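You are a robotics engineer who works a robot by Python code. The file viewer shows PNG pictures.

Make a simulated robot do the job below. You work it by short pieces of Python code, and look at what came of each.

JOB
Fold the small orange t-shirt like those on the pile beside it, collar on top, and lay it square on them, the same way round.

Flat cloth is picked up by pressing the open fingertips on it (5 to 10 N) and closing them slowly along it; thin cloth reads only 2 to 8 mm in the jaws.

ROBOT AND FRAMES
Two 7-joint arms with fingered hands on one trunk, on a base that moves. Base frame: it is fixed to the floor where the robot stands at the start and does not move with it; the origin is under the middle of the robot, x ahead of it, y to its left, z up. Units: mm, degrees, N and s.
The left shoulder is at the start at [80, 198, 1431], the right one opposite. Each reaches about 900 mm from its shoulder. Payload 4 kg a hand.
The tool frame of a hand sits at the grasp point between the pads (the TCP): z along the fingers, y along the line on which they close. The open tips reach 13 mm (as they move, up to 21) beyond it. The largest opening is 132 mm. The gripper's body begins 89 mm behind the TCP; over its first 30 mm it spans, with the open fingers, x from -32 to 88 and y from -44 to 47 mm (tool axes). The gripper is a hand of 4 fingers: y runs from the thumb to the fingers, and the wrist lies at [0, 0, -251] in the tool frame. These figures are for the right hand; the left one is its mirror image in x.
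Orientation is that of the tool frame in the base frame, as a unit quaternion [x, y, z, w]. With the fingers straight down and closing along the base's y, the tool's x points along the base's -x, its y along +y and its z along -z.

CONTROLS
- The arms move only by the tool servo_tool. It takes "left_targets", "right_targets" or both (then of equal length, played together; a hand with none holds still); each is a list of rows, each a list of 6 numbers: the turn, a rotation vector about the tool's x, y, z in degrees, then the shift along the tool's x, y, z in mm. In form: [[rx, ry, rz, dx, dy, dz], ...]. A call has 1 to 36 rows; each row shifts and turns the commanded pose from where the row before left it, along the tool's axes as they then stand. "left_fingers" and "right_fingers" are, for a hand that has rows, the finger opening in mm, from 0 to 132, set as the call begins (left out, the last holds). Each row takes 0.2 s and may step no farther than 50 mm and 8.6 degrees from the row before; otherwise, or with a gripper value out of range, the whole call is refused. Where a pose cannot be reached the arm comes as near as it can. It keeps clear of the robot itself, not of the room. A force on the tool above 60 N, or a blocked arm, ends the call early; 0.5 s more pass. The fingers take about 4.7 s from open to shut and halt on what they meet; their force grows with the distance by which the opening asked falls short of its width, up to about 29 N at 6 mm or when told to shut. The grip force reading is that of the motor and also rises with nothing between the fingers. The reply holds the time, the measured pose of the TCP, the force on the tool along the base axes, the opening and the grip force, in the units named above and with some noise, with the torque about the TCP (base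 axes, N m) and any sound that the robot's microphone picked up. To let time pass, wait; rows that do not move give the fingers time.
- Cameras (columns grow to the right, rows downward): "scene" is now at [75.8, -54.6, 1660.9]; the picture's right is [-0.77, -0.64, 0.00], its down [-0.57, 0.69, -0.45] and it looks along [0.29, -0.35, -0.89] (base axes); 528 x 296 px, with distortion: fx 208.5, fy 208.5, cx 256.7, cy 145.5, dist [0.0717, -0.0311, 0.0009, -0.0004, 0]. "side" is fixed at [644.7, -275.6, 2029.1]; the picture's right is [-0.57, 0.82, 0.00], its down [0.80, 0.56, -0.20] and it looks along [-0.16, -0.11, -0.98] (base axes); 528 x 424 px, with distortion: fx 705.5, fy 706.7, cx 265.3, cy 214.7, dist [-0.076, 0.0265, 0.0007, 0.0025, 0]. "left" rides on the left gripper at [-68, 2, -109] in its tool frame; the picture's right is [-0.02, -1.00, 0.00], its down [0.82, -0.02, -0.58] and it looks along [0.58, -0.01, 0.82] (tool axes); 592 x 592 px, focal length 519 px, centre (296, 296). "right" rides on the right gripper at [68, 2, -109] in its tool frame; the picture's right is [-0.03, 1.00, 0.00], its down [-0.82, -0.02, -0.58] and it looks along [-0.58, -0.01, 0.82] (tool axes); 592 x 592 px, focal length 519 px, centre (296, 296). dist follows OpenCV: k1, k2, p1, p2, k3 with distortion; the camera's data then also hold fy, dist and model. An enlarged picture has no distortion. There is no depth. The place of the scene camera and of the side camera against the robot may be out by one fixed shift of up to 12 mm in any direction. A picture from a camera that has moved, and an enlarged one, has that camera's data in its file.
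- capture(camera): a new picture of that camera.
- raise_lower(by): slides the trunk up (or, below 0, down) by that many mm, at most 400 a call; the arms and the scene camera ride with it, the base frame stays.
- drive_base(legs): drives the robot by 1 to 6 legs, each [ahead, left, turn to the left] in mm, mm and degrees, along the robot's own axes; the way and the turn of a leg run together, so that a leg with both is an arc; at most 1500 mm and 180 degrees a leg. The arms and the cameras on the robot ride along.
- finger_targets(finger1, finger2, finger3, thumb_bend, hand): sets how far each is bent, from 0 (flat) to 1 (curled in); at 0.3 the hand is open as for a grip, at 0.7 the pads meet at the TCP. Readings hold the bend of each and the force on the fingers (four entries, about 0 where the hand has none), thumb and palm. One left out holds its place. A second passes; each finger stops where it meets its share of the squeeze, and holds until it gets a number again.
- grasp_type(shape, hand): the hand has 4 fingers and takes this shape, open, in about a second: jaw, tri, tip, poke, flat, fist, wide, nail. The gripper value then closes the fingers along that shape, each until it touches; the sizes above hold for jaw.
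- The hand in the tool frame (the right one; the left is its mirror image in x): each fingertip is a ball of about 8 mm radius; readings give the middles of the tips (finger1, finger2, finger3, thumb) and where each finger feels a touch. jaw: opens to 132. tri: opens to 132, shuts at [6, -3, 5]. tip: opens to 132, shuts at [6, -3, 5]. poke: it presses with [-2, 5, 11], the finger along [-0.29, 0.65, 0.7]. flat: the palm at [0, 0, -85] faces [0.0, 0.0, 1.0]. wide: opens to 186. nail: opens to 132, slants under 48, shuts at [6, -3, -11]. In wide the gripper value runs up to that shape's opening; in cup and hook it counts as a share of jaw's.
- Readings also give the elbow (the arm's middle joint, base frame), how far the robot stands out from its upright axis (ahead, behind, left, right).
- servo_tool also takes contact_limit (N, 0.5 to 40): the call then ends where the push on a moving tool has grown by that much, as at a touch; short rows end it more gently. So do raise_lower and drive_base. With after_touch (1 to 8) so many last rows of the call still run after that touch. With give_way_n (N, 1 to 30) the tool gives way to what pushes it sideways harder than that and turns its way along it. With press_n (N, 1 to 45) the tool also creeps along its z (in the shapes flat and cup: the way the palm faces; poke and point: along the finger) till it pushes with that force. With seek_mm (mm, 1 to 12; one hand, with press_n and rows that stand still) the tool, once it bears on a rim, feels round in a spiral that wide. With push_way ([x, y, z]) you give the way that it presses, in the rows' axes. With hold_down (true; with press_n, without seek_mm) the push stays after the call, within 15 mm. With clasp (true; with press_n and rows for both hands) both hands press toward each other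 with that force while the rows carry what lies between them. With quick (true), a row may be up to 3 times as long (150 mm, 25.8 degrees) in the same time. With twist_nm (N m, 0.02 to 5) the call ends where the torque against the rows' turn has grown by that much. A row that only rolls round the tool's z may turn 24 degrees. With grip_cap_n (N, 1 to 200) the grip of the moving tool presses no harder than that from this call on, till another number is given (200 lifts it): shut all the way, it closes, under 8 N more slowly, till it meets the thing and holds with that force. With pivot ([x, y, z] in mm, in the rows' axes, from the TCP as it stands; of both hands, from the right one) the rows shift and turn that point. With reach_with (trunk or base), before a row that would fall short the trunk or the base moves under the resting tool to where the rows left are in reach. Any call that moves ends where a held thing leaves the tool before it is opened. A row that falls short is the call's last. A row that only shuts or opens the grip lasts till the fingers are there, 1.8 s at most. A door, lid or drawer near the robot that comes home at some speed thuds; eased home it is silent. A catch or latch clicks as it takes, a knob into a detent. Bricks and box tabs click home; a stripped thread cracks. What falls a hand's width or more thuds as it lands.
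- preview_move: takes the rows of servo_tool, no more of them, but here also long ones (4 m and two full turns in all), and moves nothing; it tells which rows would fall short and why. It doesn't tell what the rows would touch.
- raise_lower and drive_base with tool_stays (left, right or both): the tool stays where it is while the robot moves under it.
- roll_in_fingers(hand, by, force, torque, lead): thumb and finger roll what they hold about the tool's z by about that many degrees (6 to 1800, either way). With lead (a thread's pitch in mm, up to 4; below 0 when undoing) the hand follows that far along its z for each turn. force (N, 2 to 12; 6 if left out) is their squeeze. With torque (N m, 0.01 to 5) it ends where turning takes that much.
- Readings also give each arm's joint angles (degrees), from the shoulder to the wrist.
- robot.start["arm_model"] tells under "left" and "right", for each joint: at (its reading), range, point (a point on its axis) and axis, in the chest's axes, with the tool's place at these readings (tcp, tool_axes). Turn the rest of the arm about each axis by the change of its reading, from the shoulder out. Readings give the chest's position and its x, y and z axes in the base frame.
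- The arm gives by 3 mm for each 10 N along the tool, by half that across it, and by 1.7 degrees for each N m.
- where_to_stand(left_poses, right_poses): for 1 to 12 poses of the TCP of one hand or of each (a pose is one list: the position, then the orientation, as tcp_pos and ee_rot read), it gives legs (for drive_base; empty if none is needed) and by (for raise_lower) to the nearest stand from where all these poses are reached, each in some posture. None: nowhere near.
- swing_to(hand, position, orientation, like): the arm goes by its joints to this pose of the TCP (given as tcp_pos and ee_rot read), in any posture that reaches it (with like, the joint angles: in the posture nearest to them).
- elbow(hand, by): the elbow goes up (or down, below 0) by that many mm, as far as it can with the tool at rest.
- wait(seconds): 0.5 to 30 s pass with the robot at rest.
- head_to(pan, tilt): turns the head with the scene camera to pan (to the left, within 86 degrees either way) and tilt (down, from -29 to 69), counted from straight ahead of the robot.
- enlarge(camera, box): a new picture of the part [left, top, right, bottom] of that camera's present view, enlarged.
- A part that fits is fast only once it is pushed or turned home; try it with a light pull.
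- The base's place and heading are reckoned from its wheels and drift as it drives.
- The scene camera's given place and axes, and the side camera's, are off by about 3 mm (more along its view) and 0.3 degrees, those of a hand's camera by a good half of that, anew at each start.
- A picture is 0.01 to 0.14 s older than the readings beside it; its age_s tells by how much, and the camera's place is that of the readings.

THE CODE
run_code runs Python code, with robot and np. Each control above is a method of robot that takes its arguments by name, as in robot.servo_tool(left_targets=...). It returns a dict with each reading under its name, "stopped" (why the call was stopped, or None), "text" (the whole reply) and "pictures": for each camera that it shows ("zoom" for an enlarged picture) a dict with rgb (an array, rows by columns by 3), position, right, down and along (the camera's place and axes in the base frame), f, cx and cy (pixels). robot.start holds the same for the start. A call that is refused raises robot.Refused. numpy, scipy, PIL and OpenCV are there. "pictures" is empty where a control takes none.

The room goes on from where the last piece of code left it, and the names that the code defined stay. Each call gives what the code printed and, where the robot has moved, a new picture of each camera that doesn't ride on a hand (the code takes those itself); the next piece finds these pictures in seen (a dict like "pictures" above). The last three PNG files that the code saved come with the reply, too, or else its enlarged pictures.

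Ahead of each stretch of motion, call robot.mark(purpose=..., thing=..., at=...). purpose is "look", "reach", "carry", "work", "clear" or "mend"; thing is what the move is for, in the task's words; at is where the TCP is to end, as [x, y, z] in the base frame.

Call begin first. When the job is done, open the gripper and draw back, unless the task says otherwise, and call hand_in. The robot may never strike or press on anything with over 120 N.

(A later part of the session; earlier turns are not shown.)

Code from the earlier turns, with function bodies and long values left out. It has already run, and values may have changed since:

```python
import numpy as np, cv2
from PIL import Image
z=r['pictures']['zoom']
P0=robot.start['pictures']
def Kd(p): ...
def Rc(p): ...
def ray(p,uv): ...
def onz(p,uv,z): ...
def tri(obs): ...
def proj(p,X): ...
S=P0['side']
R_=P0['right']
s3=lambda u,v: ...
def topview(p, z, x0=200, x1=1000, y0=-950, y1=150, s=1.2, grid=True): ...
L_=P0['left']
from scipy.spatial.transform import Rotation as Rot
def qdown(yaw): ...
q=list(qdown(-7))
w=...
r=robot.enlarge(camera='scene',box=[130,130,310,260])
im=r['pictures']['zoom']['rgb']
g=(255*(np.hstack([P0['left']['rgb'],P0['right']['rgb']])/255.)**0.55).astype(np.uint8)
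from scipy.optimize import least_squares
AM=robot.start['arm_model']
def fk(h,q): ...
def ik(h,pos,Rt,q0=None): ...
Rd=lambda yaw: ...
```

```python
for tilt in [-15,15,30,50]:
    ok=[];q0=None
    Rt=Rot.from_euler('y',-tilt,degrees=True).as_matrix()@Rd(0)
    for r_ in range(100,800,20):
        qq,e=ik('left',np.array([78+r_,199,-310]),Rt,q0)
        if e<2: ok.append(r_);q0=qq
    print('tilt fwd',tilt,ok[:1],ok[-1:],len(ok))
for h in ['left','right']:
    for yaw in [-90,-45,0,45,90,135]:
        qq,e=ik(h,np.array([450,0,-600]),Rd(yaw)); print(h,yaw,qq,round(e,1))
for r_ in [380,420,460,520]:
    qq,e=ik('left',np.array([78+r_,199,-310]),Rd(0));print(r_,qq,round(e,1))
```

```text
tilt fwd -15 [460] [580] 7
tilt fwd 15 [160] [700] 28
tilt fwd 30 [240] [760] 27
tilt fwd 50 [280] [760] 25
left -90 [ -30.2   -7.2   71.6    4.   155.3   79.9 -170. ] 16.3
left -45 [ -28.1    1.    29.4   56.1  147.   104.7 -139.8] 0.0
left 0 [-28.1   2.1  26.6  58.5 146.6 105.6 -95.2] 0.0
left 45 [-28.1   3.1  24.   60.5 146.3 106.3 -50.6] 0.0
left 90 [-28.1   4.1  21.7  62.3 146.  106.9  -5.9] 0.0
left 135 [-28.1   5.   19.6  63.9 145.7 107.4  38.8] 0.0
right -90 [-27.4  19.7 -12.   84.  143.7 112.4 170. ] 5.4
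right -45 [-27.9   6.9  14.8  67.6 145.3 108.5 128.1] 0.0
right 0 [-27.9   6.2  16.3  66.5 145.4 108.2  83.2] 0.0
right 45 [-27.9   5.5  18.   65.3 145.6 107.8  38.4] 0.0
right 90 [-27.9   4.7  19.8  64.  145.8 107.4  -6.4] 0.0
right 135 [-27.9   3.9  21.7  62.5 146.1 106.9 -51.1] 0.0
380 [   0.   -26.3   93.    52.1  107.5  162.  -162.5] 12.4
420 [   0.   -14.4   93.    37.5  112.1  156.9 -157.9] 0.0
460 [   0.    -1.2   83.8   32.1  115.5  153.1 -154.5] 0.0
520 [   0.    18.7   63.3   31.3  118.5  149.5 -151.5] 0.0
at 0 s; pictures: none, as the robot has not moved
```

```python
TA=-10.7
eu=np.array([np.cos(np.radians(TA)),np.sin(np.radians(TA)),0]);ev=np.array([-eu[1],eu[0],0]);ez=np.array([0,0,1.])
def B(u,v,z=0): return u*eu+v*ev+z*ez
def T(p): p=np.asarray(p,float); return np.array([p@eu,p@ev,p[2]])
def Rz(a): return Rot.from_euler('z',a,degrees=True).as_matrix()
def Rax(ax,a): return Rot.from_rotvec(np.asarray(ax,float)/np.linalg.norm(ax)*np.radians(a)).as_matrix()
def segd(a,b,c,d):
    t=np.linspace(0,1,12)[:,None]
    return np.linalg.norm((a+(b-a)*t)[:,None]-(c+(d-c)*t)[None],axis=2).min()
def evalstand(ub,vb,th,seq,zc=1430,verbose=True):
    Rb=Rz(th+TA);pb=B(ub,vb,zc);q={'left':None,'right':None}
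    for name,poses in seq:
        ch={};s=name.ljust(8)
        for h,(p,Rt) in poses.items():
            qq,e=ik(h,Rb.T@(p-pb),Rb.T@Rt,q[h]);q[h]=qq
            tcp,_,pts=fk(h,qq);ch[h]=[pts[1],pts[2],pts[3],pts[5],tcp]
            s+=' %s e%.0f r%.0f %s'%(h[0],e,np.linalg.norm(pts[5]-pts[1]),np.round(qq).astype(int))
        d=min(segd(ch['left'][i],ch['left'][i+1],ch['right'][j],ch['right'][j+1]) for i in range(4) for j in range(4))
        print(s,'gap %.0f'%d)
def pose(u,v,z,yaw,tilt=0):
    # yaw in table frame; tilt about the tool-x line: + = fingers point toward tool y
    R0=Rd(yaw+TA); return B(u,v,z),R0@Rax([1,0,0],-tilt)
def seqX(al,yl=0,tl=30):
    c=np.array([np.cos(np.radians(al)),np.sin(np.radians(al))]);t=np.array([-c[1],c[0]])
    h0=np.array([470,-480 - 200*np.sin(np.radians(al))])
    def pr(s,r,z,tilt,yaw=al,sg=1):
        p=h0+s*c+r*t;return pose(p[0],p[1],z,yaw,tilt*sg)
    sg=1 if yl==0 else -1
    return [('pinch',{'left':pose(537,-203,790,3.7+yl),'right':pose(881,-181,790,3.7)}),
     ('hang',{'left':pr(40,360,1125,tl,al+yl,sg),'right':pr(385,360,1125,tl)}),
     ('mid',{'left':pr(40,170,960,tl,al+yl,sg),'right':pr(385,170,960,tl)}),
     ('down',{'left':pr(40,10,800,40,al+yl,sg),'right':pr(385,10,800,40)}),
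     ('pinch2',{'left':pr(35,225,790,0,al+yl,sg),'right':pr(315,300,790,0)}),
     ('down2',{'left':pr(35,115,805,35,al+yl,sg),'right':pr(315,40,805,35)})]
for st,al in [((280,-400,35),0),((280,-400,35),-15),((290,-380,25),-20)]:
    print(st,al);evalstand(*st,seqX(al),zc=1400)
```

```text
(280, -400, 35) 0
pinch    l e0 r472 [ -37  -22   33   77  146  107 -118] r e2 r647 [ -3  56 -12  19 159  74 104] gap 251
hang     l e30 r279 [ -45  -57   93   85   72  162 -170] r e0 r485 [  1  18  43  66 154 136  85] gap 238
mid      l e0 r433 [ -76  -29   76   53   82  162 -130] r e0 r463 [ 24   6  14  93 162 132  63] gap 69
down     l e11 r647 [-93  52 -12  19 123 113 -64] r e69 r553 [ 50  20 -12  81 162 133  27] gap 109
pinch2   l e151 r635 [-48  60 -24   4 162  67 -95] r e0 r591 [-11  30 -13  67 148 102 104] gap 80
down2    l e48 r635 [-84  63 -24   4 129  94 -56] r e48 r500 [ 46   8 -12  98 162 131  34] gap 29
(280, -400, 35) -15
pinch    l e0 r472 [ -37  -22   33   77  146  107 -118] r e2 r647 [ -3  56 -12  19 159  74 104] gap 251
hang     l e16 r344 [ -39  -37   93   66   92  142 -170] r e0 r498 [  9  23  37  67 155 132  93] gap 252
mid      l e0 r418 [ -70  -31   70   63   93  143 -135] r e1 r456 [ 30  18 -12 109 162 130  73] gap 115
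down     l e0 r615 [-94  19  19  33 109 123 -86] r e79 r529 [ 59  16 -12  89 162 133  35] gap 110
pinch2   l e0 r490 [ -40  -16   31   74  146  107 -135] r e0 r611 [ -2  37 -14  58 150  97 112] gap 185
down2    l e0 r545 [ -81   -4   27   59  107  124 -103] r e63 r477 [ 52   4 -12 104 162 129  45] gap 78
(290, -380, 25) -20
pinch    l e0 r445 [ -33  -30   33   85  146  106 -112] r e13 r647 [-13  57 -12  19 160  73 104] gap 247
hang     l e20 r315 [ -33  -46   93   74   93  141 -170] r e0 r513 [  2  27  33  65 156 128  97] gap 260
mid      l e0 r396 [ -66  -37   71   69   92  145 -136] r e4 r460 [ 21  19 -12 108 162 127  77] gap 136
down     l e0 r599 [-91  11  24  38 107 128 -88] r e87 r521 [ 49  15 -12  92 162 132  40] gap 105
pinch2   l e0 r472 [ -34  -22   32   78  146  107 -136] r e0 r626 [ -9  42 -15  49 153  92 117] gap 198
down2    l e0 r528 [ -78  -10   30   63  106  126 -103] r e72 r470 [ 40   4 -12 106 162 126  52] gap 98
at 0 s; pictures: none, as the robot has not moved
```

```python
def seqY(al,h0,tl=25,td=40,yl=0,yr=0):
    c=np.array([np.cos(np.radians(al)),np.sin(np.radians(al))]);t=np.array([c[1],-c[0]])
    h0=np.array(h0,float)
    def pr(s,r,z,tilt,yo):
        p=h0+s*c+r*t;return pose(p[0],p[1],z,al+yo,-tilt if yo==0 else tilt)
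    return [('pinch',{'right':pose(548,-376,790,3.7+yr),'left':pose(892,-354,790,3.7+yl)}),
     ('lift',{'right':pose(548,-450,960,3.7+yr+al/2,-10 if yr==0 else 10),'left':pose(892,-400,960,3.7+yl+al/2,-10 if yl==0 else 10)}),
     ('hang',{'right':pr(40,360,1125,tl,yr),'left':pr(385,360,1125,tl,yl)}),
     ('mid',{'right':pr(40,170,960,tl,yr),'left':pr(385,170,960,tl,yl)}),
     ('down',{'right':pr(40,10,800,td,yr),'left':pr(385,10,800,td,yl)}),
     ('pinch2',{'right':pr(35,225,790,0,yr),'left':pr(315,300,790,0,yl)}),
     ('down2',{'right':pr(35,115,805,35,yr),'left':pr(315,40,805,35,yl)})]
for st,al,h0 in [((280,-230,-35),0,(470,-200)),((280,-280,-30),20,(450,-290)),((280,-300,-25),30,(440,-350))]:
    print(st,al);evalstand(*st,seqY(al,h0),zc=1430)
```

```text
(280, -230, -35) 0
pinch    r e0 r505 [-46 -12  19  78 148 102  65] l e0 r631 [  6  32   5  33 156  83 -81] gap 227
lift     r e0 r386 [-40 -33  58  82 118 137  37] l e0 r543 [  5  14  34  53 149 118 -95] gap 214
hang     r e0 r290 [-31 -53  93  82  82 159   2] l e0 r530 [ -6  25  40  54 155 126 -87] gap 244
mid      r e0 r407 [-67 -30  55  78  89 156  47] l e0 r489 [  14    6   21   81  162  121 -105] gap 125
down     r e1 r647 [-89  47 -11  19 124 108 117] l e99 r550 [  42   19  -12   83  162  128 -143] gap 113
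pinch2   r e0 r476 [-37 -13   4  95 147 105  59] l e0 r639 [-15  45 -14  38 157  81 -63] gap 201
down2    r e0 r567 [-79   8   2  69 108 130  86] l e79 r505 [  35    8  -12   96  162  124 -133] gap 102
(280, -280, -30) 20
pinch    r e0 r503 [-51 -13  19  78 148 103  75] l e0 r626 [  5  29   8  35 155  85 -86] gap 209
lift     r e0 r373 [-46 -37  59  84 119 136  38] l e0 r532 [  4  11  35  57 147 119 -90] gap 198
hang     r e0 r335 [-25 -39  91  70 102 140   1] l e0 r522 [  1  24  39  57 153 125 -79] gap 275
mid      r e0 r387 [-61 -40  65  76 107 132  47] l e0 r462 [ 20  -2  25  86 162 117 -94] gap 179
down     r e0 r594 [-92   5  24  40 110 121  94] l e104 r515 [  51   11  -12   94  162  128 -136] gap 127
pinch2   r e0 r498 [-30 -20  32  71 149 100  39] l e0 r643 [ -8  47 -14  33 158  79 -54] gap 226
down2    r e0 r532 [-77 -13  28  63 111 116  81] l e92 r467 [  39    0  -12  107  162  120 -120] gap 133
(280, -300, -25) 30
pinch    r e0 r498 [-51 -14  19  80 148 103  80] l e0 r633 [  1  34   4  31 156  83 -86] gap 211
lift     r e0 r362 [-46 -40  60  86 119 135  39] l e0 r537 [  0  13  33  57 147 118 -85] gap 193
hang     r e0 r345 [-18 -34  86  71 109 135  -6] l e0 r523 [ -1  25  37  58 151 123 -72] gap 296
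mid      r e0 r363 [-53 -46  63  84 112 123  40] l e0 r447 [ 16  -8  30  86 162 113 -84] gap 225
down     r e0 r553 [-92 -11  31  52 108 121  89] l e114 r484 [  48    5  -12  102  162  126 -127] gap 130
pinch2   r e0 r501 [-22 -21  35  67 150  98  27] l e3 r647 [-10  53 -12  19 161  70 -44] gap 248
down2    r e0 r503 [-72 -24  31  70 112 108  77] l e101 r438 [ 26  -6 -12 114 162 108 -95] gap 174
at 0 s; pictures: none, as the robot has not moved
```

```python
from scipy.spatial.transform import Slerp
from scipy.interpolate import PchipInterpolator, CubicSpline
ST={'r':robot.start}
def upd(r):
    if 'left_tcp_pos' in r: ST['r']=r
    return r
def cur(h):
    r=ST['r'];return np.array(r[h+'_tcp_pos'],float),Rot.from_quat(r[h+'_ee_rot']).as_matrix()
def torows(p0,poses):
    p,Rm=p0;rows=[]
    for q,Rq in poses:
        rows.append([float(x) for x in np.r_[np.degrees(Rot.from_matrix(Rm.T@Rq).as_rotvec()),Rm.T@(q-p)]]);p,Rm=q,Rq
    return rows
def asnow(st,ps):
    Rb=Rz(st[2]+TA);pb=B(st[0],st[1],0)
    return Rb.T@(ps[0]-pb),Rb.T@ps[1]
def seqY2(al,h0,tl=22,td=20):
    c=np.array([np.cos(np.radians(al)),np.sin(np.radians(al))]);t=np.array([c[1],-c[0]])
    h0=np.array(h0,float)
    def pr(s,r,z,tilt):
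        p=h0+s*c+r*t;return pose(p[0],p[1],z,al,-tilt)
    return [('pinch',{'right':pose(548,-376,790,3.7),'left':pose(892,-354,790,3.7)}),
     ('lift',{'right':pose(548,-450,960,3.7+al/2,-10),'left':pose(892,-400,960,3.7+al/2,-10)}),
     ('hang',{'right':pr(40,360,1125,tl),'left':pr(385,360,1125,tl)}),
     ('mid',{'right':pr(40,170,960,tl),'left':pr(385,170,960,tl)}),
     ('down',{'right':pr(40,10,800,td),'left':pr(385,10,800,td)}),
     ('pinch2',{'right':pr(35,225,790,0),'left':pr(315,300,790,0)}),
     ('mid2',{'right':pr(35,170,850,10),'left':pr(315,170,900,10)}),
     ('down2',{'right':pr(35,115,805,20),'left':pr(315,40,805,20)})]
stA=(275,-275,-32)
sq=seqY2(18,(440,-265))
evalstand(*stA,sq)
pv=robot.preview_move(left_targets=torows(cur('left'),[asnow(stA,p['left']) for n,p in sq]),right_targets=torows(cur('right'),[asnow(stA,p['right']) for n,p in sq]))
print(pv)
# how close may the hands be?
for gap in [140,120,100]:
    ps={'left':(np.array([420,gap/2,800.]),Rd(90)),'right':(np.array([420,-gap/2,800.]),Rd(90))}
    print(gap,robot.preview_move(left_targets=torows(cur('left'),[ps['left']]),right_targets=torows(cur('right'),[ps['right']]))['text'])
```

```text
pinch    r e0 r509 [-51 -11  19  77 148 102  73] l e0 r626 [  7  29   8  35 155  85 -86] gap 209
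lift     r e0 r382 [-46 -34  59  82 119 136  37] l e0 r532 [  6  11  35  57 147 119 -91] gap 197
hang     r e0 r332 [-28 -41  93  69 100 145   0] l e0 r513 [  2  21  43  57 148 131 -84] gap 271
mid      r e0 r389 [-63 -38  65  76 108 135  47] l e0 r456 [ 22  -9  39  78 159 118 -98] gap 168
down     r e0 r542 [-86  -9  34  54 128 112  91] l e24 r516 [  43    8  -12   93  162  108 -118] gap 80
pinch2   r e0 r495 [-35 -23  37  67 150  98  45] l e0 r627 [ -6  39 -15  49 154  87 -59] gap 210
mid2     r e0 r445 [-54 -31  45  76 134 111  58] l e0 r458 [  9   2   3 101 145 123 -90] gap 184
down2    r e0 r502 [-71 -21  37  66 127 108  78] l e25 r472 [  35   -3  -12  105  162  106 -109] gap 142
{'stopped': None, 'text': "left hand would fall short: row 5, 6, 8 (row 5: joint 3, 5 at its end (1 is at the shoulder); short by 69.0 mm and 1.0 degrees; another posture of the arm reaches the last pose; with reach_with the robot looks for a place from which the rows are in reach)\nright hand would fall short: row 1, 2, 3, 5, 6 (row 1: the arm would meet the robot's body; short by 333.0 mm and 24.0 degrees; another posture of the arm reaches the last pose; with reach_with the robot looks for a place from which the rows are in reach)\nleft fingertips at the last pose, as now bent (base frame): [[327.0, 369.0, 775.0], [304.0, 342.0, 775.0], [410.0, 253.0, 826.0], [433.0, 280.0, 826.0]]\nright fingertips at the last pose, as now bent (base frame): [[181.0, 80.0, 776.0], [204.0, 107.0, 776.0], [311.0, 18.0, 826.0], [288.0, -10.0, 826.0]]", 'left hand would fall short': 'row 5, 6, 8 (row 5: joint 3, 5 at its end (1 is at the shoulder); short by 69.0 mm and 1.0 degrees; another posture of the arm reaches the last pose; with reach_with the robot looks for a place from which the rows are in reach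)', 'right hand would fall short': "row 1, 2, 3, 5, 6 (row 1: the arm would meet the robot's body; short by 333.0 mm and 24.0 degrees; another posture of the arm reaches the last pose; with reach_with the robot looks for a place from which the rows are in reach)", 'left fingertips at the last pose, as now bent (base frame)': [[327.0, 369.0, 775.0], [304.0, 342.0, 775.0], [410.0, 253.0, 826.0], [433.0, 280.0, 826.0]], 'right fingertips at the last pose, as now bent (base frame)': [[181.0, 80.0, 776.0], [204.0, 107.0, 776.0], [311.0, 18.0, 826.0], [288.0, -10.0, 826.0]], 'pictures': {}}
140 every row is in reach
left fingertips at the last pose, as now bent (base frame): [[345.0, 89.0, 795.0], [345.0, 53.0, 795.0], [493.0, 53.0, 796.0], [493.0, 89.0, 795.0]]
right fingertips at the last pose, as now bent (base frame): [[346.0, -87.0, 796.0], [346.0, -51.0, 796.0], [494.0, -51.0, 796.0], [494.0, -87.0, 796.0]]
120 every row is in reach
left fingertips at the last pose, as now bent (base frame): [[345.0, 79.0, 795.0], [345.0, 43.0, 795.0], [493.0, 43.0, 796.0], [493.0, 79.0, 795.0]]
right fingertips at the last pose, as now bent (base frame): [[346.0, -77.0, 796.0], [346.0, -41.0, 796.0], [494.0, -41.0, 796.0], [494.0, -77.0, 796.0]]
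100 every row is in reach
left fingertips at the last pose, as now bent (base frame): [[345.0, 69.0, 795.0], [345.0, 33.0, 795.0], [493.0, 33.0, 796.0], [493.0, 69.0, 795.0]]
right fingertips at the last pose, as now bent (base frame): [[346.0, -67.0, 796.0], [346.0, -31.0, 796.0], [494.0, -31.0, 796.0], [494.0, -67.0, 796.0]]
at 0 s; pictures: scene, side
```

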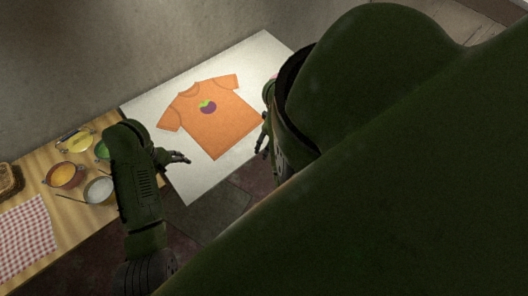

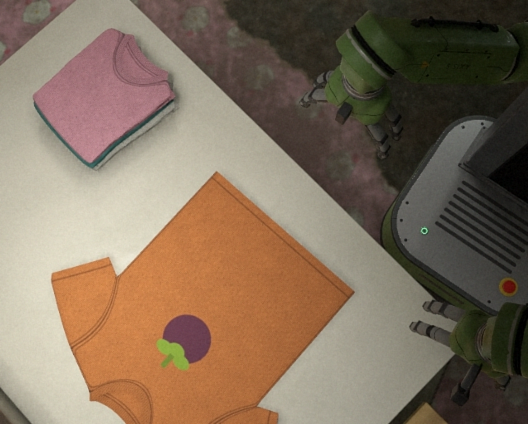

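```python
def short(pv):
    t=pv['text'];return '\n'.join(l for l in t.split('\n') if 'fingertips' not in l)
def prev(st,sq,pre={}):
    L=pre.get('left',[])+[asnow(st,p['left']) for n,p in sq];Rr=pre.get('right',[])+[asnow(st,p['right']) for n,p in sq]
    return short(robot.preview_move(left_targets=torows(cur('left'),L),right_targets=torows(cur('right'),Rr)))
def seqY3(al,h0,tl=22,tdr=20,tdl=10):
    c=np.array([np.cos(np.radians(al)),np.sin(np.radians(al))]);t=np.array([c[1],-c[0]])
    h0=np.array(h0,float)
    def pr(s,r,z,tilt):
        p=h0+s*c+r*t;return pose(p[0],p[1],z,al,-tilt)
    return [('pinch',{'right':pose(548,-376,790,3.7),'left':pose(892,-354,790,3.7)}),
     ('lift',{'right':pose(570,-430,960,3.7+al/2,-10),'left':pose(910,-370,960,3.7+al/2,-10)}),
     ('hang',{'right':pr(40,360,1125,tl),'left':pr(385,360,1125,tl)}),
     ('mid',{'right':pr(40,170,960,tl),'left':pr(385,170,960,tl-5)}),
     ('down',{'right':pr(40,10,800,tdr),'left':pr(385,10,800,tdl)}),
     ('pinch2',{'right':pr(35,225,790,0),'left':pr(315,300,790,0)}),
     ('mid2',{'right':pr(35,170,850,10),'left':pr(315,170,900,10)}),
     ('down2',{'right':pr(35,115,805,tdr),'left':pr(315,40,805,tdl)})]
pre={'left':[(np.array([500,120,940.]),Rd(15))],'right':[(np.array([380,-200,900.]),Rd(15))]}
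for st,al,h0 in [((275,-275,-32),18,(440,-265)),((250,-290,-30),25,(450,-310)),((240,-300,-28),30,(450,-340))]:
    sq=seqY3(al,h0);print(st,al);evalstand(*st,sq);print(prev(st,sq,pre))
```

```text
(275, -275, -32) 18
pinch    r e0 r509 [-51 -11  19  77 148 102  73] l e0 r626 [  7  29   8  35 155  85 -86] gap 209
lift     r e0 r404 [-49 -28  58  77 118 136  39] l e0 r536 [ 10  12  35  55 148 119 -95] gap 184
hang     r e0 r332 [-28 -41  93  69 100 145   0] l e0 r513 [  2  21  43  57 148 131 -84] gap 271
mid      r e0 r389 [-63 -38  65  76 108 135  47] l e0 r461 [ 19  -8  41  75 153 122 -98] gap 163
down     r e0 r542 [-86  -9  34  54 128 112  91] l e0 r519 [  38  -11   28   67  160   99 -109] gap 97
pinch2   r e0 r495 [-35 -23  37  67 150  98  45] l e0 r627 [ -6  30   6  35 155  85 -58] gap 213
mid2     r e0 r445 [-54 -31  45  76 134 111  58] l e0 r458 [  9 -13  34  81 149 117 -87] gap 186
down2    r e0 r502 [-71 -21  37  66 127 108  78] l e0 r477 [  29  -21   26   81  159   99 -100] gap 144
every row is in reach
(250, -290, -30) 25
pinch    r e0 r524 [-51  -6  18  73 148 102  75] l e0 r645 [  8  45  -5  24 159  76 -85] gap 226
lift     r e0 r420 [-48 -24  57  74 119 136  38] l e0 r557 [ 10  19  28  53 149 117 -92] gap 172
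hang     r e0 r388 [-25 -22  85  59 106 140  -3] l e0 r550 [  5  33  32  52 151 124 -79] gap 276
mid      r e0 r406 [-55 -33  63  73 113 127  40] l e0 r487 [ 20   1  33  73 153 120 -92] gap 188
down     r e0 r535 [-80 -11  36  55 128 107  83] l e0 r532 [  36   -5   22   67  160   98 -102] gap 112
pinch2   r e0 r528 [-30 -13  36  57 151  97  36] l e10 r647 [ -3  54 -12  19 161  70 -51] gap 234
mid2     r e0 r467 [-46 -25  45  69 136 107  47] l e125 r635 [  8  75 -24   4 162  75 -66] gap 300
down2    r e0 r508 [-63 -19  37  63 129 102  69] l e136 r635 [ 21  62 -24   4 162  62 -72] gap 303
left hand would fall short: row 7 (row 7: the arm is stretched; short by 13.0 mm and 0.0 degrees; another posture of the arm reaches the last pose; with reach_with the robot looks for a place from which the rows are in reach)
(240, -300, -28) 30
pinch    r e0 r528 [-50  -5  17  72 149 102  77] l e6 r647 [  7  53 -12  19 161  70 -84] gap 236
lift     r e0 r424 [-48 -23  57  73 119 135  38] l e0 r567 [  9  24  22  54 149 116 -90] gap 167
hang     r e0 r409 [-22 -15  80  57 110 137  -5] l e0 r562 [  5  38  26  53 151 122 -75] gap 284
mid      r e0 r407 [-50 -32  61  74 115 124  35] l e0 r492 [ 19   5  28  76 152 120 -89] gap 208
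down     r e0 r523 [-76 -15  36  59 128 105  77] l e0 r530 [ 35  -3  17  72 159  98 -98] gap 125
pinch2   r e0 r541 [-27  -8  34  54 151  96  30] l e21 r647 [ -3  54 -12  19 161  69 -48] gap 237
mid2     r e0 r473 [-42 -23  44  69 137 106  40] l e119 r635 [  7  75 -24   4 162  74 -62] gap 298
down2    r e0 r505 [-58 -20  36  65 130  99  63] l e135 r635 [ 19  62 -24   4 162  61 -66] gap 299
left hand would fall short: row 2, 7 (row 2: the arm is stretched; short by 6.0 mm and 0.0 degrees; another posture of the arm reaches the last pose; with reach_with the robot looks for a place from which the rows are in reach)
at 0 s; pictures: scene, side
```

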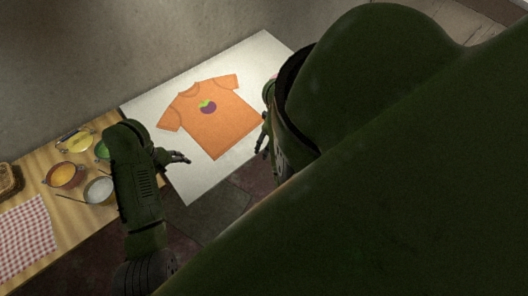

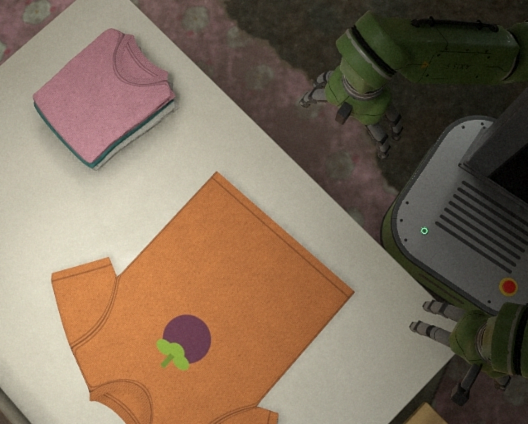

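```python
stA=(280,-280,-34)
def legs_to(st,frac=1.0):
    x,y,hd=ST['r']['robot x, y, heading']
    d=(Rz(-hd)@(B(st[0],st[1])-np.array([x,y,0])))[:2];ph=st[2]+TA-hd
    a=np.radians(ph);sc=np.sin(a/2)/(a/2) if abs(a)>1e-6 else 1
    d1=Rz(-ph/2)[:2,:2]@(d*frac)/sc
    out=[[float(d1[0]),float(d1[1]),float(ph)]]
    if frac<1:
        d2=Rz(-ph)[:2,:2]@(d*(1-frac));out.append([float(d2[0]),float(d2[1]),0.])
    return out
lg=legs_to(stA,0.6);print(lg)
robot.mark(purpose='reach',thing='orange t-shirt',at=[float(x) for x in B(892,-354,790)])
r=upd(robot.drive_base(legs=lg));print(r['text'])
r=upd(robot.head_to(pan=12,tilt=62))
cl=robot.capture(camera='left')['pictures']['left'];cr=robot.capture(camera='right')['pictures']['right']
Image.fromarray(np.hstack([cl['rgb'],cr['rgb']])).save('hands.png')
```

```text
[[203.54441396371212, -134.91502895549561, -44.6], [155.67609811409275, -30.930736693731546, 0.0]]
clock: 4.7
left_tcp_pos: [515.9, -682.6, 977.8]
left_ee_rot: [0.38, 0.925, 0.002, -0.002]
left_contact_force: [-0.3, -0.5, 1.0]
left_wrist_torque: [-0.12, 0.09, -0.12]
left_gripper_width: 131.9
left_grip_force: 0.2
left_shape: jaw
left_bend: [0.3, 0.3, 0.3, 0.3]
left_finger forces: [0.0, 0.0, 0.0, 0.0, 0.1, 0.0]
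left_fingertips: [[-16.5, 74.5, 4.5], [18.2, 74.1, 5.3], [17.8, -73.6, 5.0], [-17.5, -74.4, 4.2]]
left_joint angles: [-32.8, 0.1, 46.4, 61.5, 127.2, 138.4, -110.0]
left_elbow: [450.0, -386.0, 1171.0]
right_tcp_pos: [140.2, -780.0, 978.0]
right_ee_rot: [0.381, 0.925, 0.002, -0.002]
right_contact_force: [0.9, 2.8, -1.4]
right_wrist_torque: [-0.79, -0.03, 0.29]
right_gripper_width: 131.9
right_grip_force: 0.1
right_shape: jaw
right_bend: [0.3, 0.3, 0.3, 0.3]
right_finger forces: [0.1, 0.1, 0.0, 0.0, 0.0, 0.0]
right_fingertips: [[18.3, 74.9, 5.1], [-17.3, 73.6, 4.8], [-17.8, -73.9, 5.3], [18.1, -73.6, 5.4]]
right_joint angles: [45.4, -36.6, 46.1, 105.6, 114.5, 154.3, -20.9]
right_elbow: [140.0, -486.0, 1134.0]
trunk travel left (down, up): [-838.0, 2.0]
robot x, y, heading: [217.6, -324.0, -44.7]
stands out: [550.0, 280.0, 290.0, 460.0]
chest position: [224.0, -330.7, 1428.1]
chest axes: [[0.7098, -0.7044, -0.0032], [0.7045, 0.7098, 0.0012], [0.0014, -0.0031, 1.0]]
head pan, tilt: [-50.6, 62.9]
at 6 s; pictures: scene, side, hands.png
```

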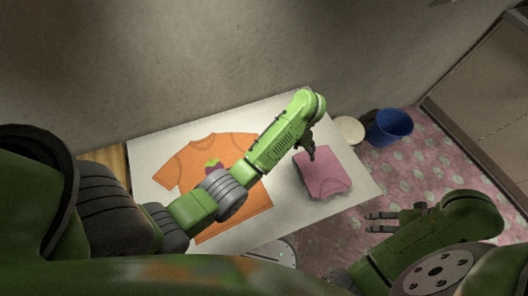

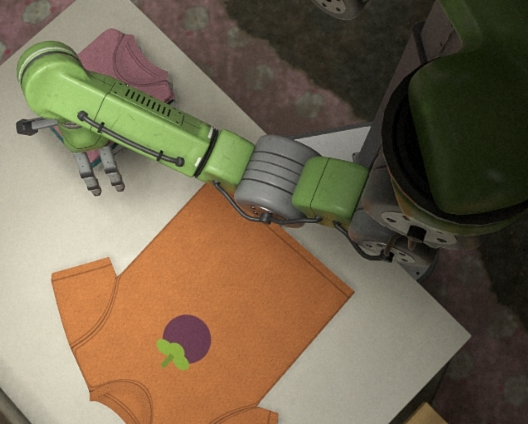

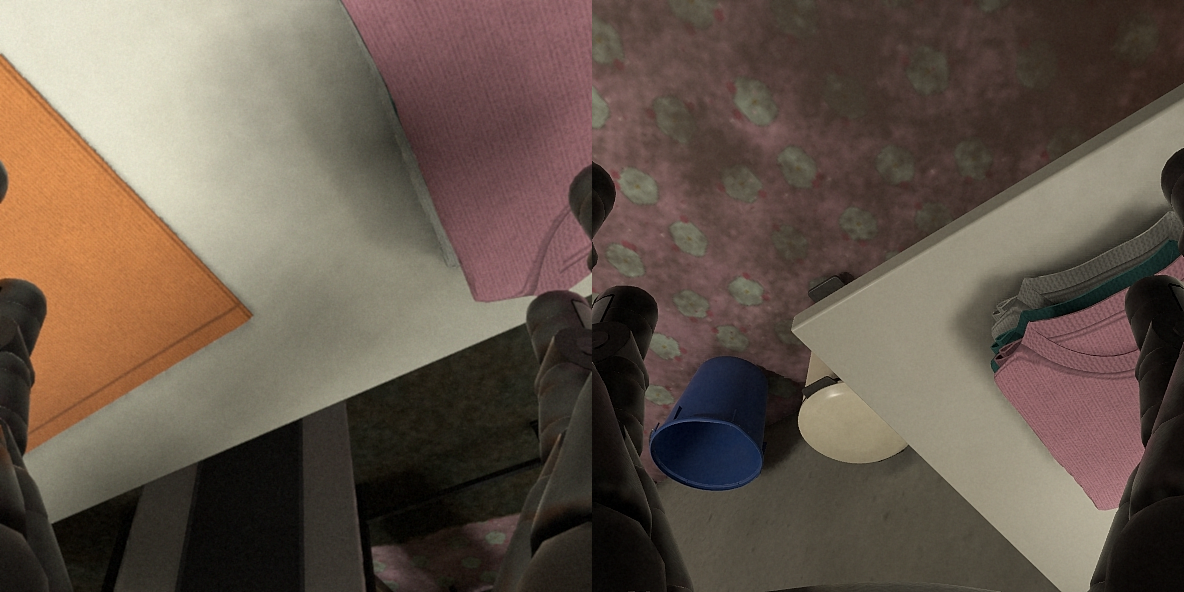

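```python
print('hemR now',onz(cl,(253,317),776),'before R',onz(R_,(77,306),776),'side',onz(S,s3(650,514),776))
print('hemL before R',onz(R_,(515,339),776),'side',onz(S,s3(1063,877),776))
print('hemR tri',*tri([(cl,(253,317)),(R_,(77,306))]))
def zoom(cam,box,k=2,name=None):
    z=robot.enlarge(camera=cam,box=box)['pictures']['zoom']
    im=z['rgb']
    if name: Image.fromarray(im).resize((int(im.shape[1]*k),int(im.shape[0]*k)),Image.LANCZOS).save(name)
    return z
zr=zoom('right',[380,200,592,520],2,'a.png')
zc=zoom('scene',[275,135,375,215],2.5,'b.png')
zs2=zoom('scene',[130,110,300,255],2.5,'c.png')
```

```text
hemR now [ 411.3 -537.8  776. ] before R [ 415.8 -546.6  776. ] side [ 421.1 -541.4  776. ]
hemL before R [ 456.7 -213.3  776. ] side [ 461.2 -211.8  776. ]
hemR tri [ 413.  -542.5  781.6] [1.6, 1.6]
at 6 s; pictures: a.png, b.png, c.png
```

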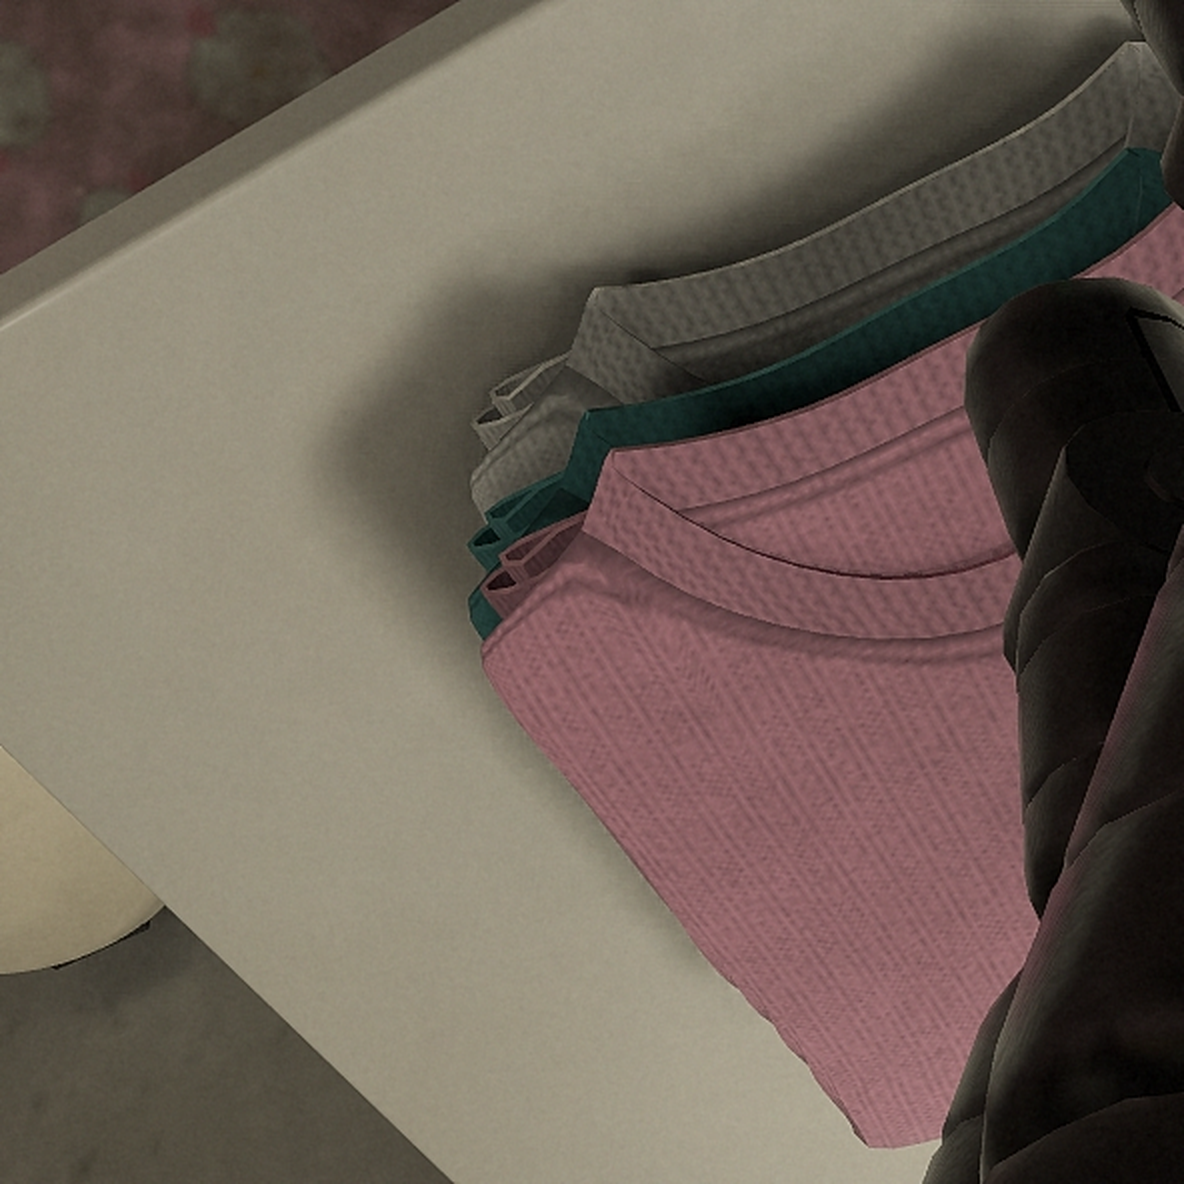

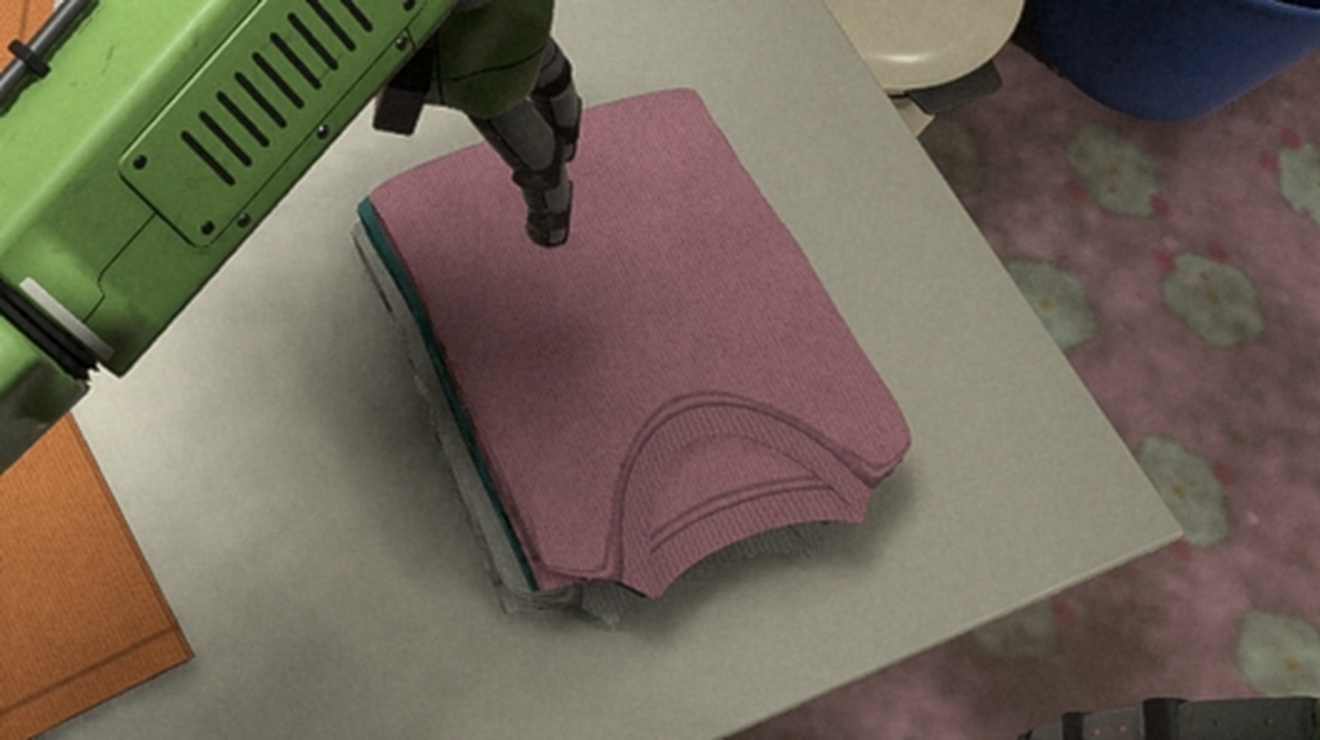

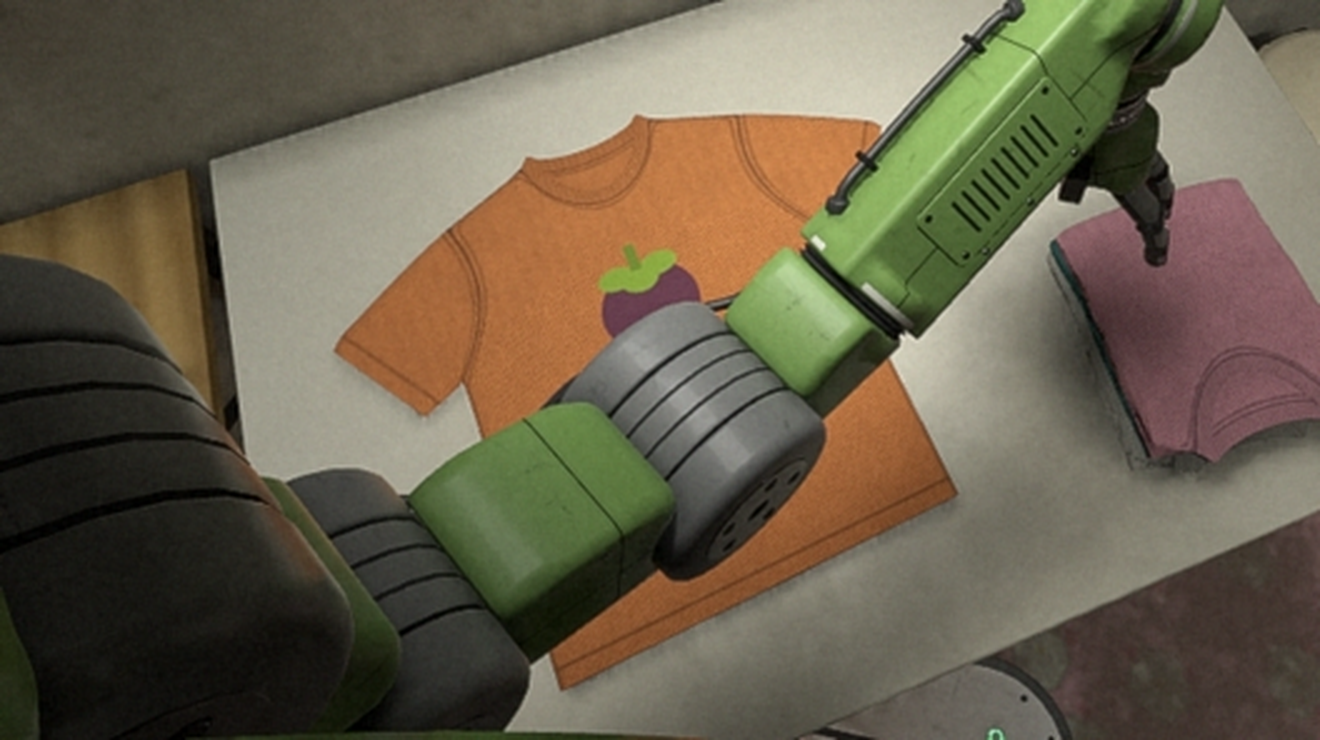

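```python
sk=lambda u,v,k:((u+.5)/k-.5,(v+.5)/k-.5)
zp=z
print('collarR',*tri([(zr,sk(610,450,2)),(zc,sk(864,521,2.5))]),*tri([(zr,sk(610,450,2)),(zp,(321,62))]))
print('farR',*tri([(zr,sk(868,1146,2)),(zc,sk(696,91,2.5))]),*tri([(zr,sk(868,1146,2)),(zp,(85,206))]))
print('hem cornerL',*tri([(cl,(474,301)),(zc,sk(538,591,2.5))]),*tri([(cl,(474,301)),(zp,(420,209))]))
print('table corner',*tri([(cr,(793-592,329)),(zc,sk(1183,537,2.5))]))
print('hemR',*tri([(cl,(253,317)),(zc,sk(193,657,2.5))]),*tri([(cl,(253,317)),(S,s3(650,514))]))
for zz in [825,835]:
    print(zz,[T(onz(zp,uv,zz))[:2] for uv in [(321,62),(404,151),(270,46),(411,200),(225,361),(85,206),(150,290)]])
names=['hemL','hemR','pitL','slvLlo','slvLhi','neckL','neckR','shL','shR','slvRhi']
for n,uv in zip(names,[(562,689),(957,494),(464,383),(425,416),(335,349),(527,157),(638,114),(450,229),(735,115),(880,124)]):
    print(n,T(onz(zs2,sk(*uv,2.5),778)))
for n,uv in zip(['hemL','hemR','pitR','pitL','slvRlo','slvRhi','neckR'],[(1063,877),(650,514),(354,829),(772,1218),(326,772),(155,822),(271,1200)]):
    print('side',n,T(onz(S,s3(*uv),778)))
```

```text
collarR [ 304.4 -818.6  819.6] [2.4, 2.4] [ 304.4 -815.8  817.2] [1.0, 1.0]
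farR [ 504.  -898.3  828.8] [0.4, 0.4] [ 507.5 -894.9  824.3] [4.9, 4.9]
hem cornerL [ 357.1 -678.   833.2] [1.5, 1.5] [ 358.8 -675.7  831. ] [4.9, 4.9]
table corner [ 218.4 -972.5  759.2] [0.0, 0.0]
hemR [ 419.6 -546.2  791. ] [1.2, 1.2] [ 418.8 -541.4  783.2] [3.8, 3.8]
825 [array([ 451.9, -740.2]), array([ 455.9, -639. ]), array([ 471.7, -778.7]), array([ 479.6, -605.4]), array([ 669.6, -609.4]), array([ 664.5, -779.3]), array([ 673.2, -692.3])]
835 [array([ 453.8, -735.3]), array([ 457.8, -634.9]), array([ 473.4, -773.5]), array([ 481.3, -601.6]), array([ 669.7, -605.6]), array([ 664.6, -774.1]), array([ 673.3, -687.8])]
hemL [ 498.5 -130.3  778. ]
hemR [ 517.5 -459.4  778. ]
pitL [ 757.7 -113.1  778. ]
slvLlo [741.9 -77.1 778. ]
slvLhi [829.1 -17.4 778. ]
neckL [ 952.1 -214.4  778. ]
neckR [ 958.4 -324.   778. ]
shL [ 905.1 -132.1  778. ]
shR [ 922.3 -409.6  778. ]
slvRhi [ 860.7 -534.1  778. ]
side hemL [ 492.8 -122.5  778. ]
side hemR [ 514.6 -453.4  778. ]
side pitR [ 774.1 -437.1  778. ]
side pitL [ 752.4 -102.7  778. ]
side slvRlo [ 763.3 -474.3  778. ]
side slvRhi [ 857.6 -524.   778. ]
side neckR [ 953.9 -311.7  778. ]
at 6 s; pictures: none, as the robot has not moved
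```

```python
def path(start,keys):
    # keys: list of (row index, pos, R); smooth path, one pose per row
    ts=np.array([0]+[k[0] for k in keys],float)
    P=np.array([start[0]]+[k[1] for k in keys]);Rs=[start[1]]+[k[2] for k in keys]
    rv=np.array([Rot.from_matrix(x@Rs[0].T).as_rotvec() for x in Rs])
    from scipy.interpolate import CubicHermiteSpline
    Y=np.hstack([P,rv]);d=PchipInterpolator(ts,Y).derivative()(ts)
    d[0]*=0.3;d[-1]*=0.3
    f=CubicHermiteSpline(ts,Y,d)
    return [(y[:3],Rot.from_rotvec(y[3:]).as_matrix()@Rs[0]) for y in f(np.arange(1,int(ts[-1])+1))]
def chk(rows):
    a=np.array(rows);return round(np.linalg.norm(a[:,:3],axis=1).max(),1),round(np.linalg.norm(a[:,3:],axis=1).max(),1),len(a)
def brief(r):
    print('stopped',r['stopped'],'t',r['clock'])
    for h in ['left','right']:
        Rm=Rot.from_quat(r[h+'_ee_rot']).as_matrix()
        print(h,'uvz',T(r[h+'_tcp_pos']),'zax',np.round(T(Rm[:,2]),2).tolist(),'F',r[h+'_contact_force'],'w',r[h+'_gripper_width'],'g',r[h+'_grip_force'],'ff',r[h+'_finger forces'])
    for l in r['text'].split('\n'):
        if not any(l.startswith(x) for x in ['left_','right_','clock','trunk tr','robot x','stands','chest','head pan']): print('  >',l)
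def mk(purpose,thing,p): robot.mark(purpose=purpose,thing=thing,at=[round(float(x),1) for x in p])
def plan(L=None,R=None):
    kw={}
    if L is not None: kw['left_targets']=torows(cur('left'),L)
    if R is not None: kw['right_targets']=torows(cur('right'),R)
    print({k:chk(v) for k,v in kw.items()},short(robot.preview_move(**kw)))
    return kw
def hands(name='hands.png',gam=0.8):
    a=robot.capture(camera='left')['pictures']['left'];b=robot.capture(camera='right')['pictures']['right']
    im=np.hstack([a['rgb'],b['rgb']]);Image.fromarray((255*(im/255.)**gam).astype(np.uint8)).save(name);return a,b
L=path(cur('left'),[(7,*pose(790,-430,935,-10)),(16,*pose(890,-352,845,3.7))])
R=path(cur('right'),[(8,*pose(490,-635,935,-15)),(13,*pose(540,-440,885,-1)),(16,*pose(545,-374,845,3.7))])
kw=plan(L,R)
```

```text
{'left_targets': (np.float64(4.3), np.float64(38.5), 16), 'right_targets': (np.float64(3.1), np.float64(49.1), 16)} every row is in reach
at 6 s; pictures: scene, side
```

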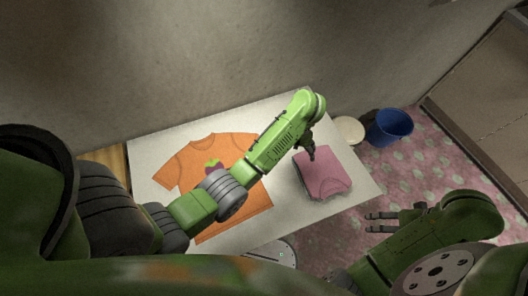

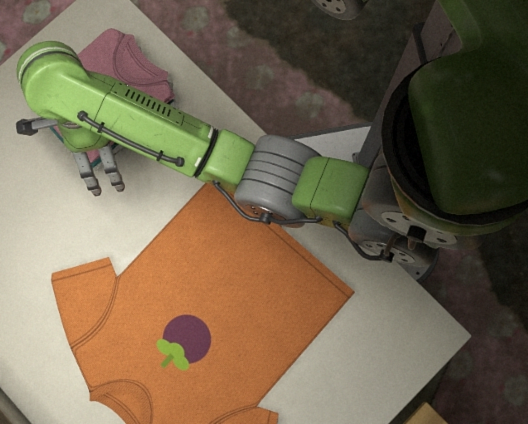

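```python
mk('reach','orange t-shirt',L[-1][0])
r=upd(robot.servo_tool(**kw,left_fingers=56,right_fingers=56));brief(r)
print(r['left_fingertips'],r['right_fingertips'],r['chest position'])
hl,hr=hands()
def tv(p,z,u0=380,u1=1060,v0=-820,v1=60,s=1.3):
    W=int((v1-v0)*s);H=int((u1-u0)*s)
    jj,ii=np.meshgrid(np.arange(W),np.arange(H))
    X=(u1-ii/s).reshape(-1,1)*eu+(v1-jj/s).reshape(-1,1)*ev+z*ez
    uv=proj(p,X).reshape(H,W,2).astype(np.float32)
    im=cv2.remap(p['rgb'],uv[...,0],uv[...,1],cv2.INTER_CUBIC)
    for x in range(int(np.ceil(u0/50)*50),int(u1)+1,50):
        i=int((u1-x)*s)
        for y in range(int(np.ceil(v0/50)*50),int(v1)+1,50):
            cv2.drawMarker(im,(int((v1-y)*s),i),(0,80,255),cv2.MARKER_CROSS,7,1)
        cv2.putText(im,str(x),(2,i+4),0,0.4,(255,255,0),1)
    for y in range(int(np.ceil(v0/50)*50),int(v1)+1,50):
        cv2.putText(im,str(y),(int((v1-y)*s)-15,12),0,0.4,(255,255,0),1)
    return im
Image.fromarray(np.hstack([tv(hl,778,700,1000,-500,-200,2),tv(hr,778,450,750,-520,-220,2)])).save('tv.png')
```

```text
stopped None t 10.7
left uvz [ 890.  -350.9  844.4] zax [-0.01, 0.0, -1.0] F [-0.3, -0.4, 0.4] w 56.2 g 0.0 ff [0.0, 0.0, 0.0, 0.0, 0.1, 0.0]
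right uvz [ 546.1 -373.4  844.8] zax [-0.01, 0.0, -1.0] F [-0.4, 1.0, -0.8] w 55.2 g 0.1 ff [0.0, 0.0, 0.0, 0.0, 0.1, 0.0]
  > left joints allow a turn about the tool's z of: [80.0, -270.0]
  > right joints allow a turn about the tool's z of: [100.0, -240.0]
[[-18.0, 36.1, 5.0], [17.8, 36.7, 5.1], [18.4, -36.7, 4.7], [-18.2, -35.9, 5.5]] [[18.4, 35.5, 6.2], [-17.4, 36.2, 5.7], [-17.8, -36.6, 6.1], [17.8, -36.0, 5.6]] [224.9, -327.3, 1427.9]
at 11 s; pictures: scene, side, hands.png, tv.png
```

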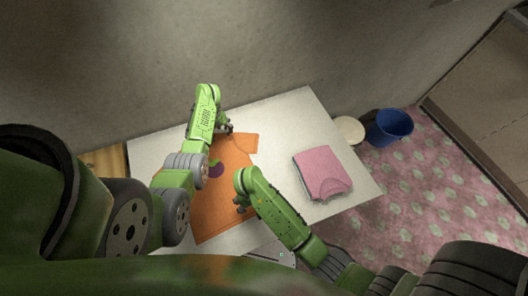

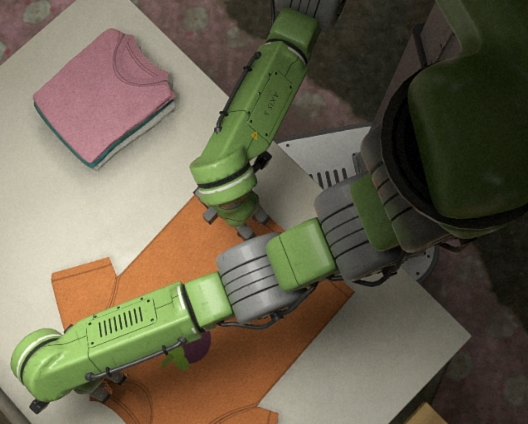

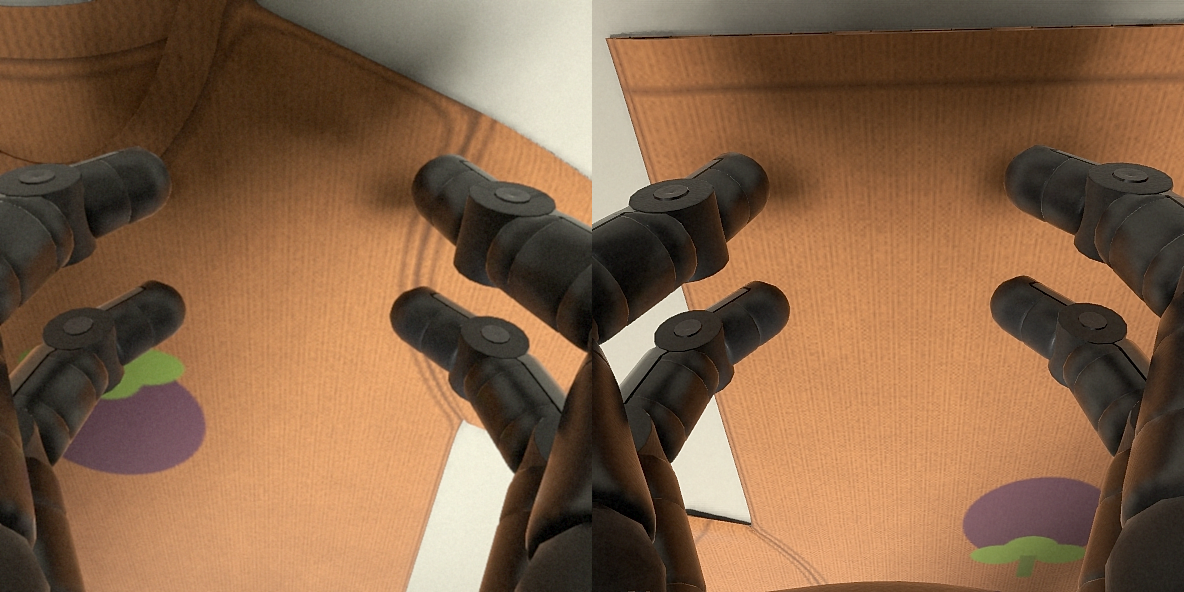

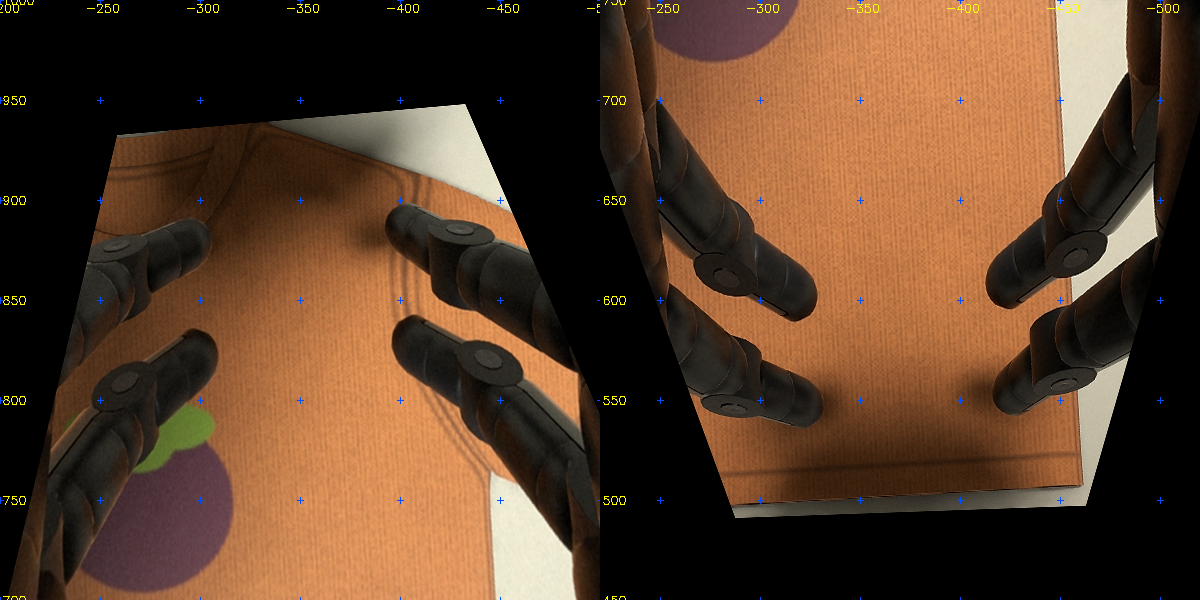

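```python
x,e=tri([(hl,(463,421)),(hr,(751-592,523))]);print('pit',T(x),e)
for zz in [778,782,786]:
    print(zz,'pit',T(onz(hl,(463,421),zz)),T(onz(hr,(159,523),zz)),'hemR',T(onz(hr,(607-592,38),zz)),T(onz(cl,(253,317),zz)),'side edge',T(onz(hl,(406,590),zz)),'print low',T(onz(hl,(138,474),zz)),T(onz(hr,(1042-592,477),zz)))
```

```text
pit [ 765.5 -445.4  780.1] [0.8, 0.8]
778 pit [ 763.5 -445.7  778. ] [ 769.5 -447.1  778. ] hemR [ 507.7 -461.   778. ] [ 505.2 -453.1  778. ] side edge [ 587.  -454.6  778. ] print low [ 704.7 -278.9  778. ] [ 719.7 -282.4  778. ]
782 pit [ 768.  -443.4  782. ] [ 762.9 -445.5  782. ] hemR [ 507. -459.  782.] [ 507.6 -455.2  782. ] side edge [ 595.5 -452.   782. ] print low [ 710.5 -280.4  782. ] [ 714.3 -284.6  782. ]
786 pit [ 772.4 -441.1  786. ] [ 756.3 -443.8  786. ] hemR [ 506.4 -457.1  786. ] [ 509.9 -457.2  786. ] side edge [ 604.  -449.5  786. ] print low [ 716.3 -281.9  786. ] [ 708.8 -286.7  786. ]
at 11 s; pictures: none, as the robot has not moved
```

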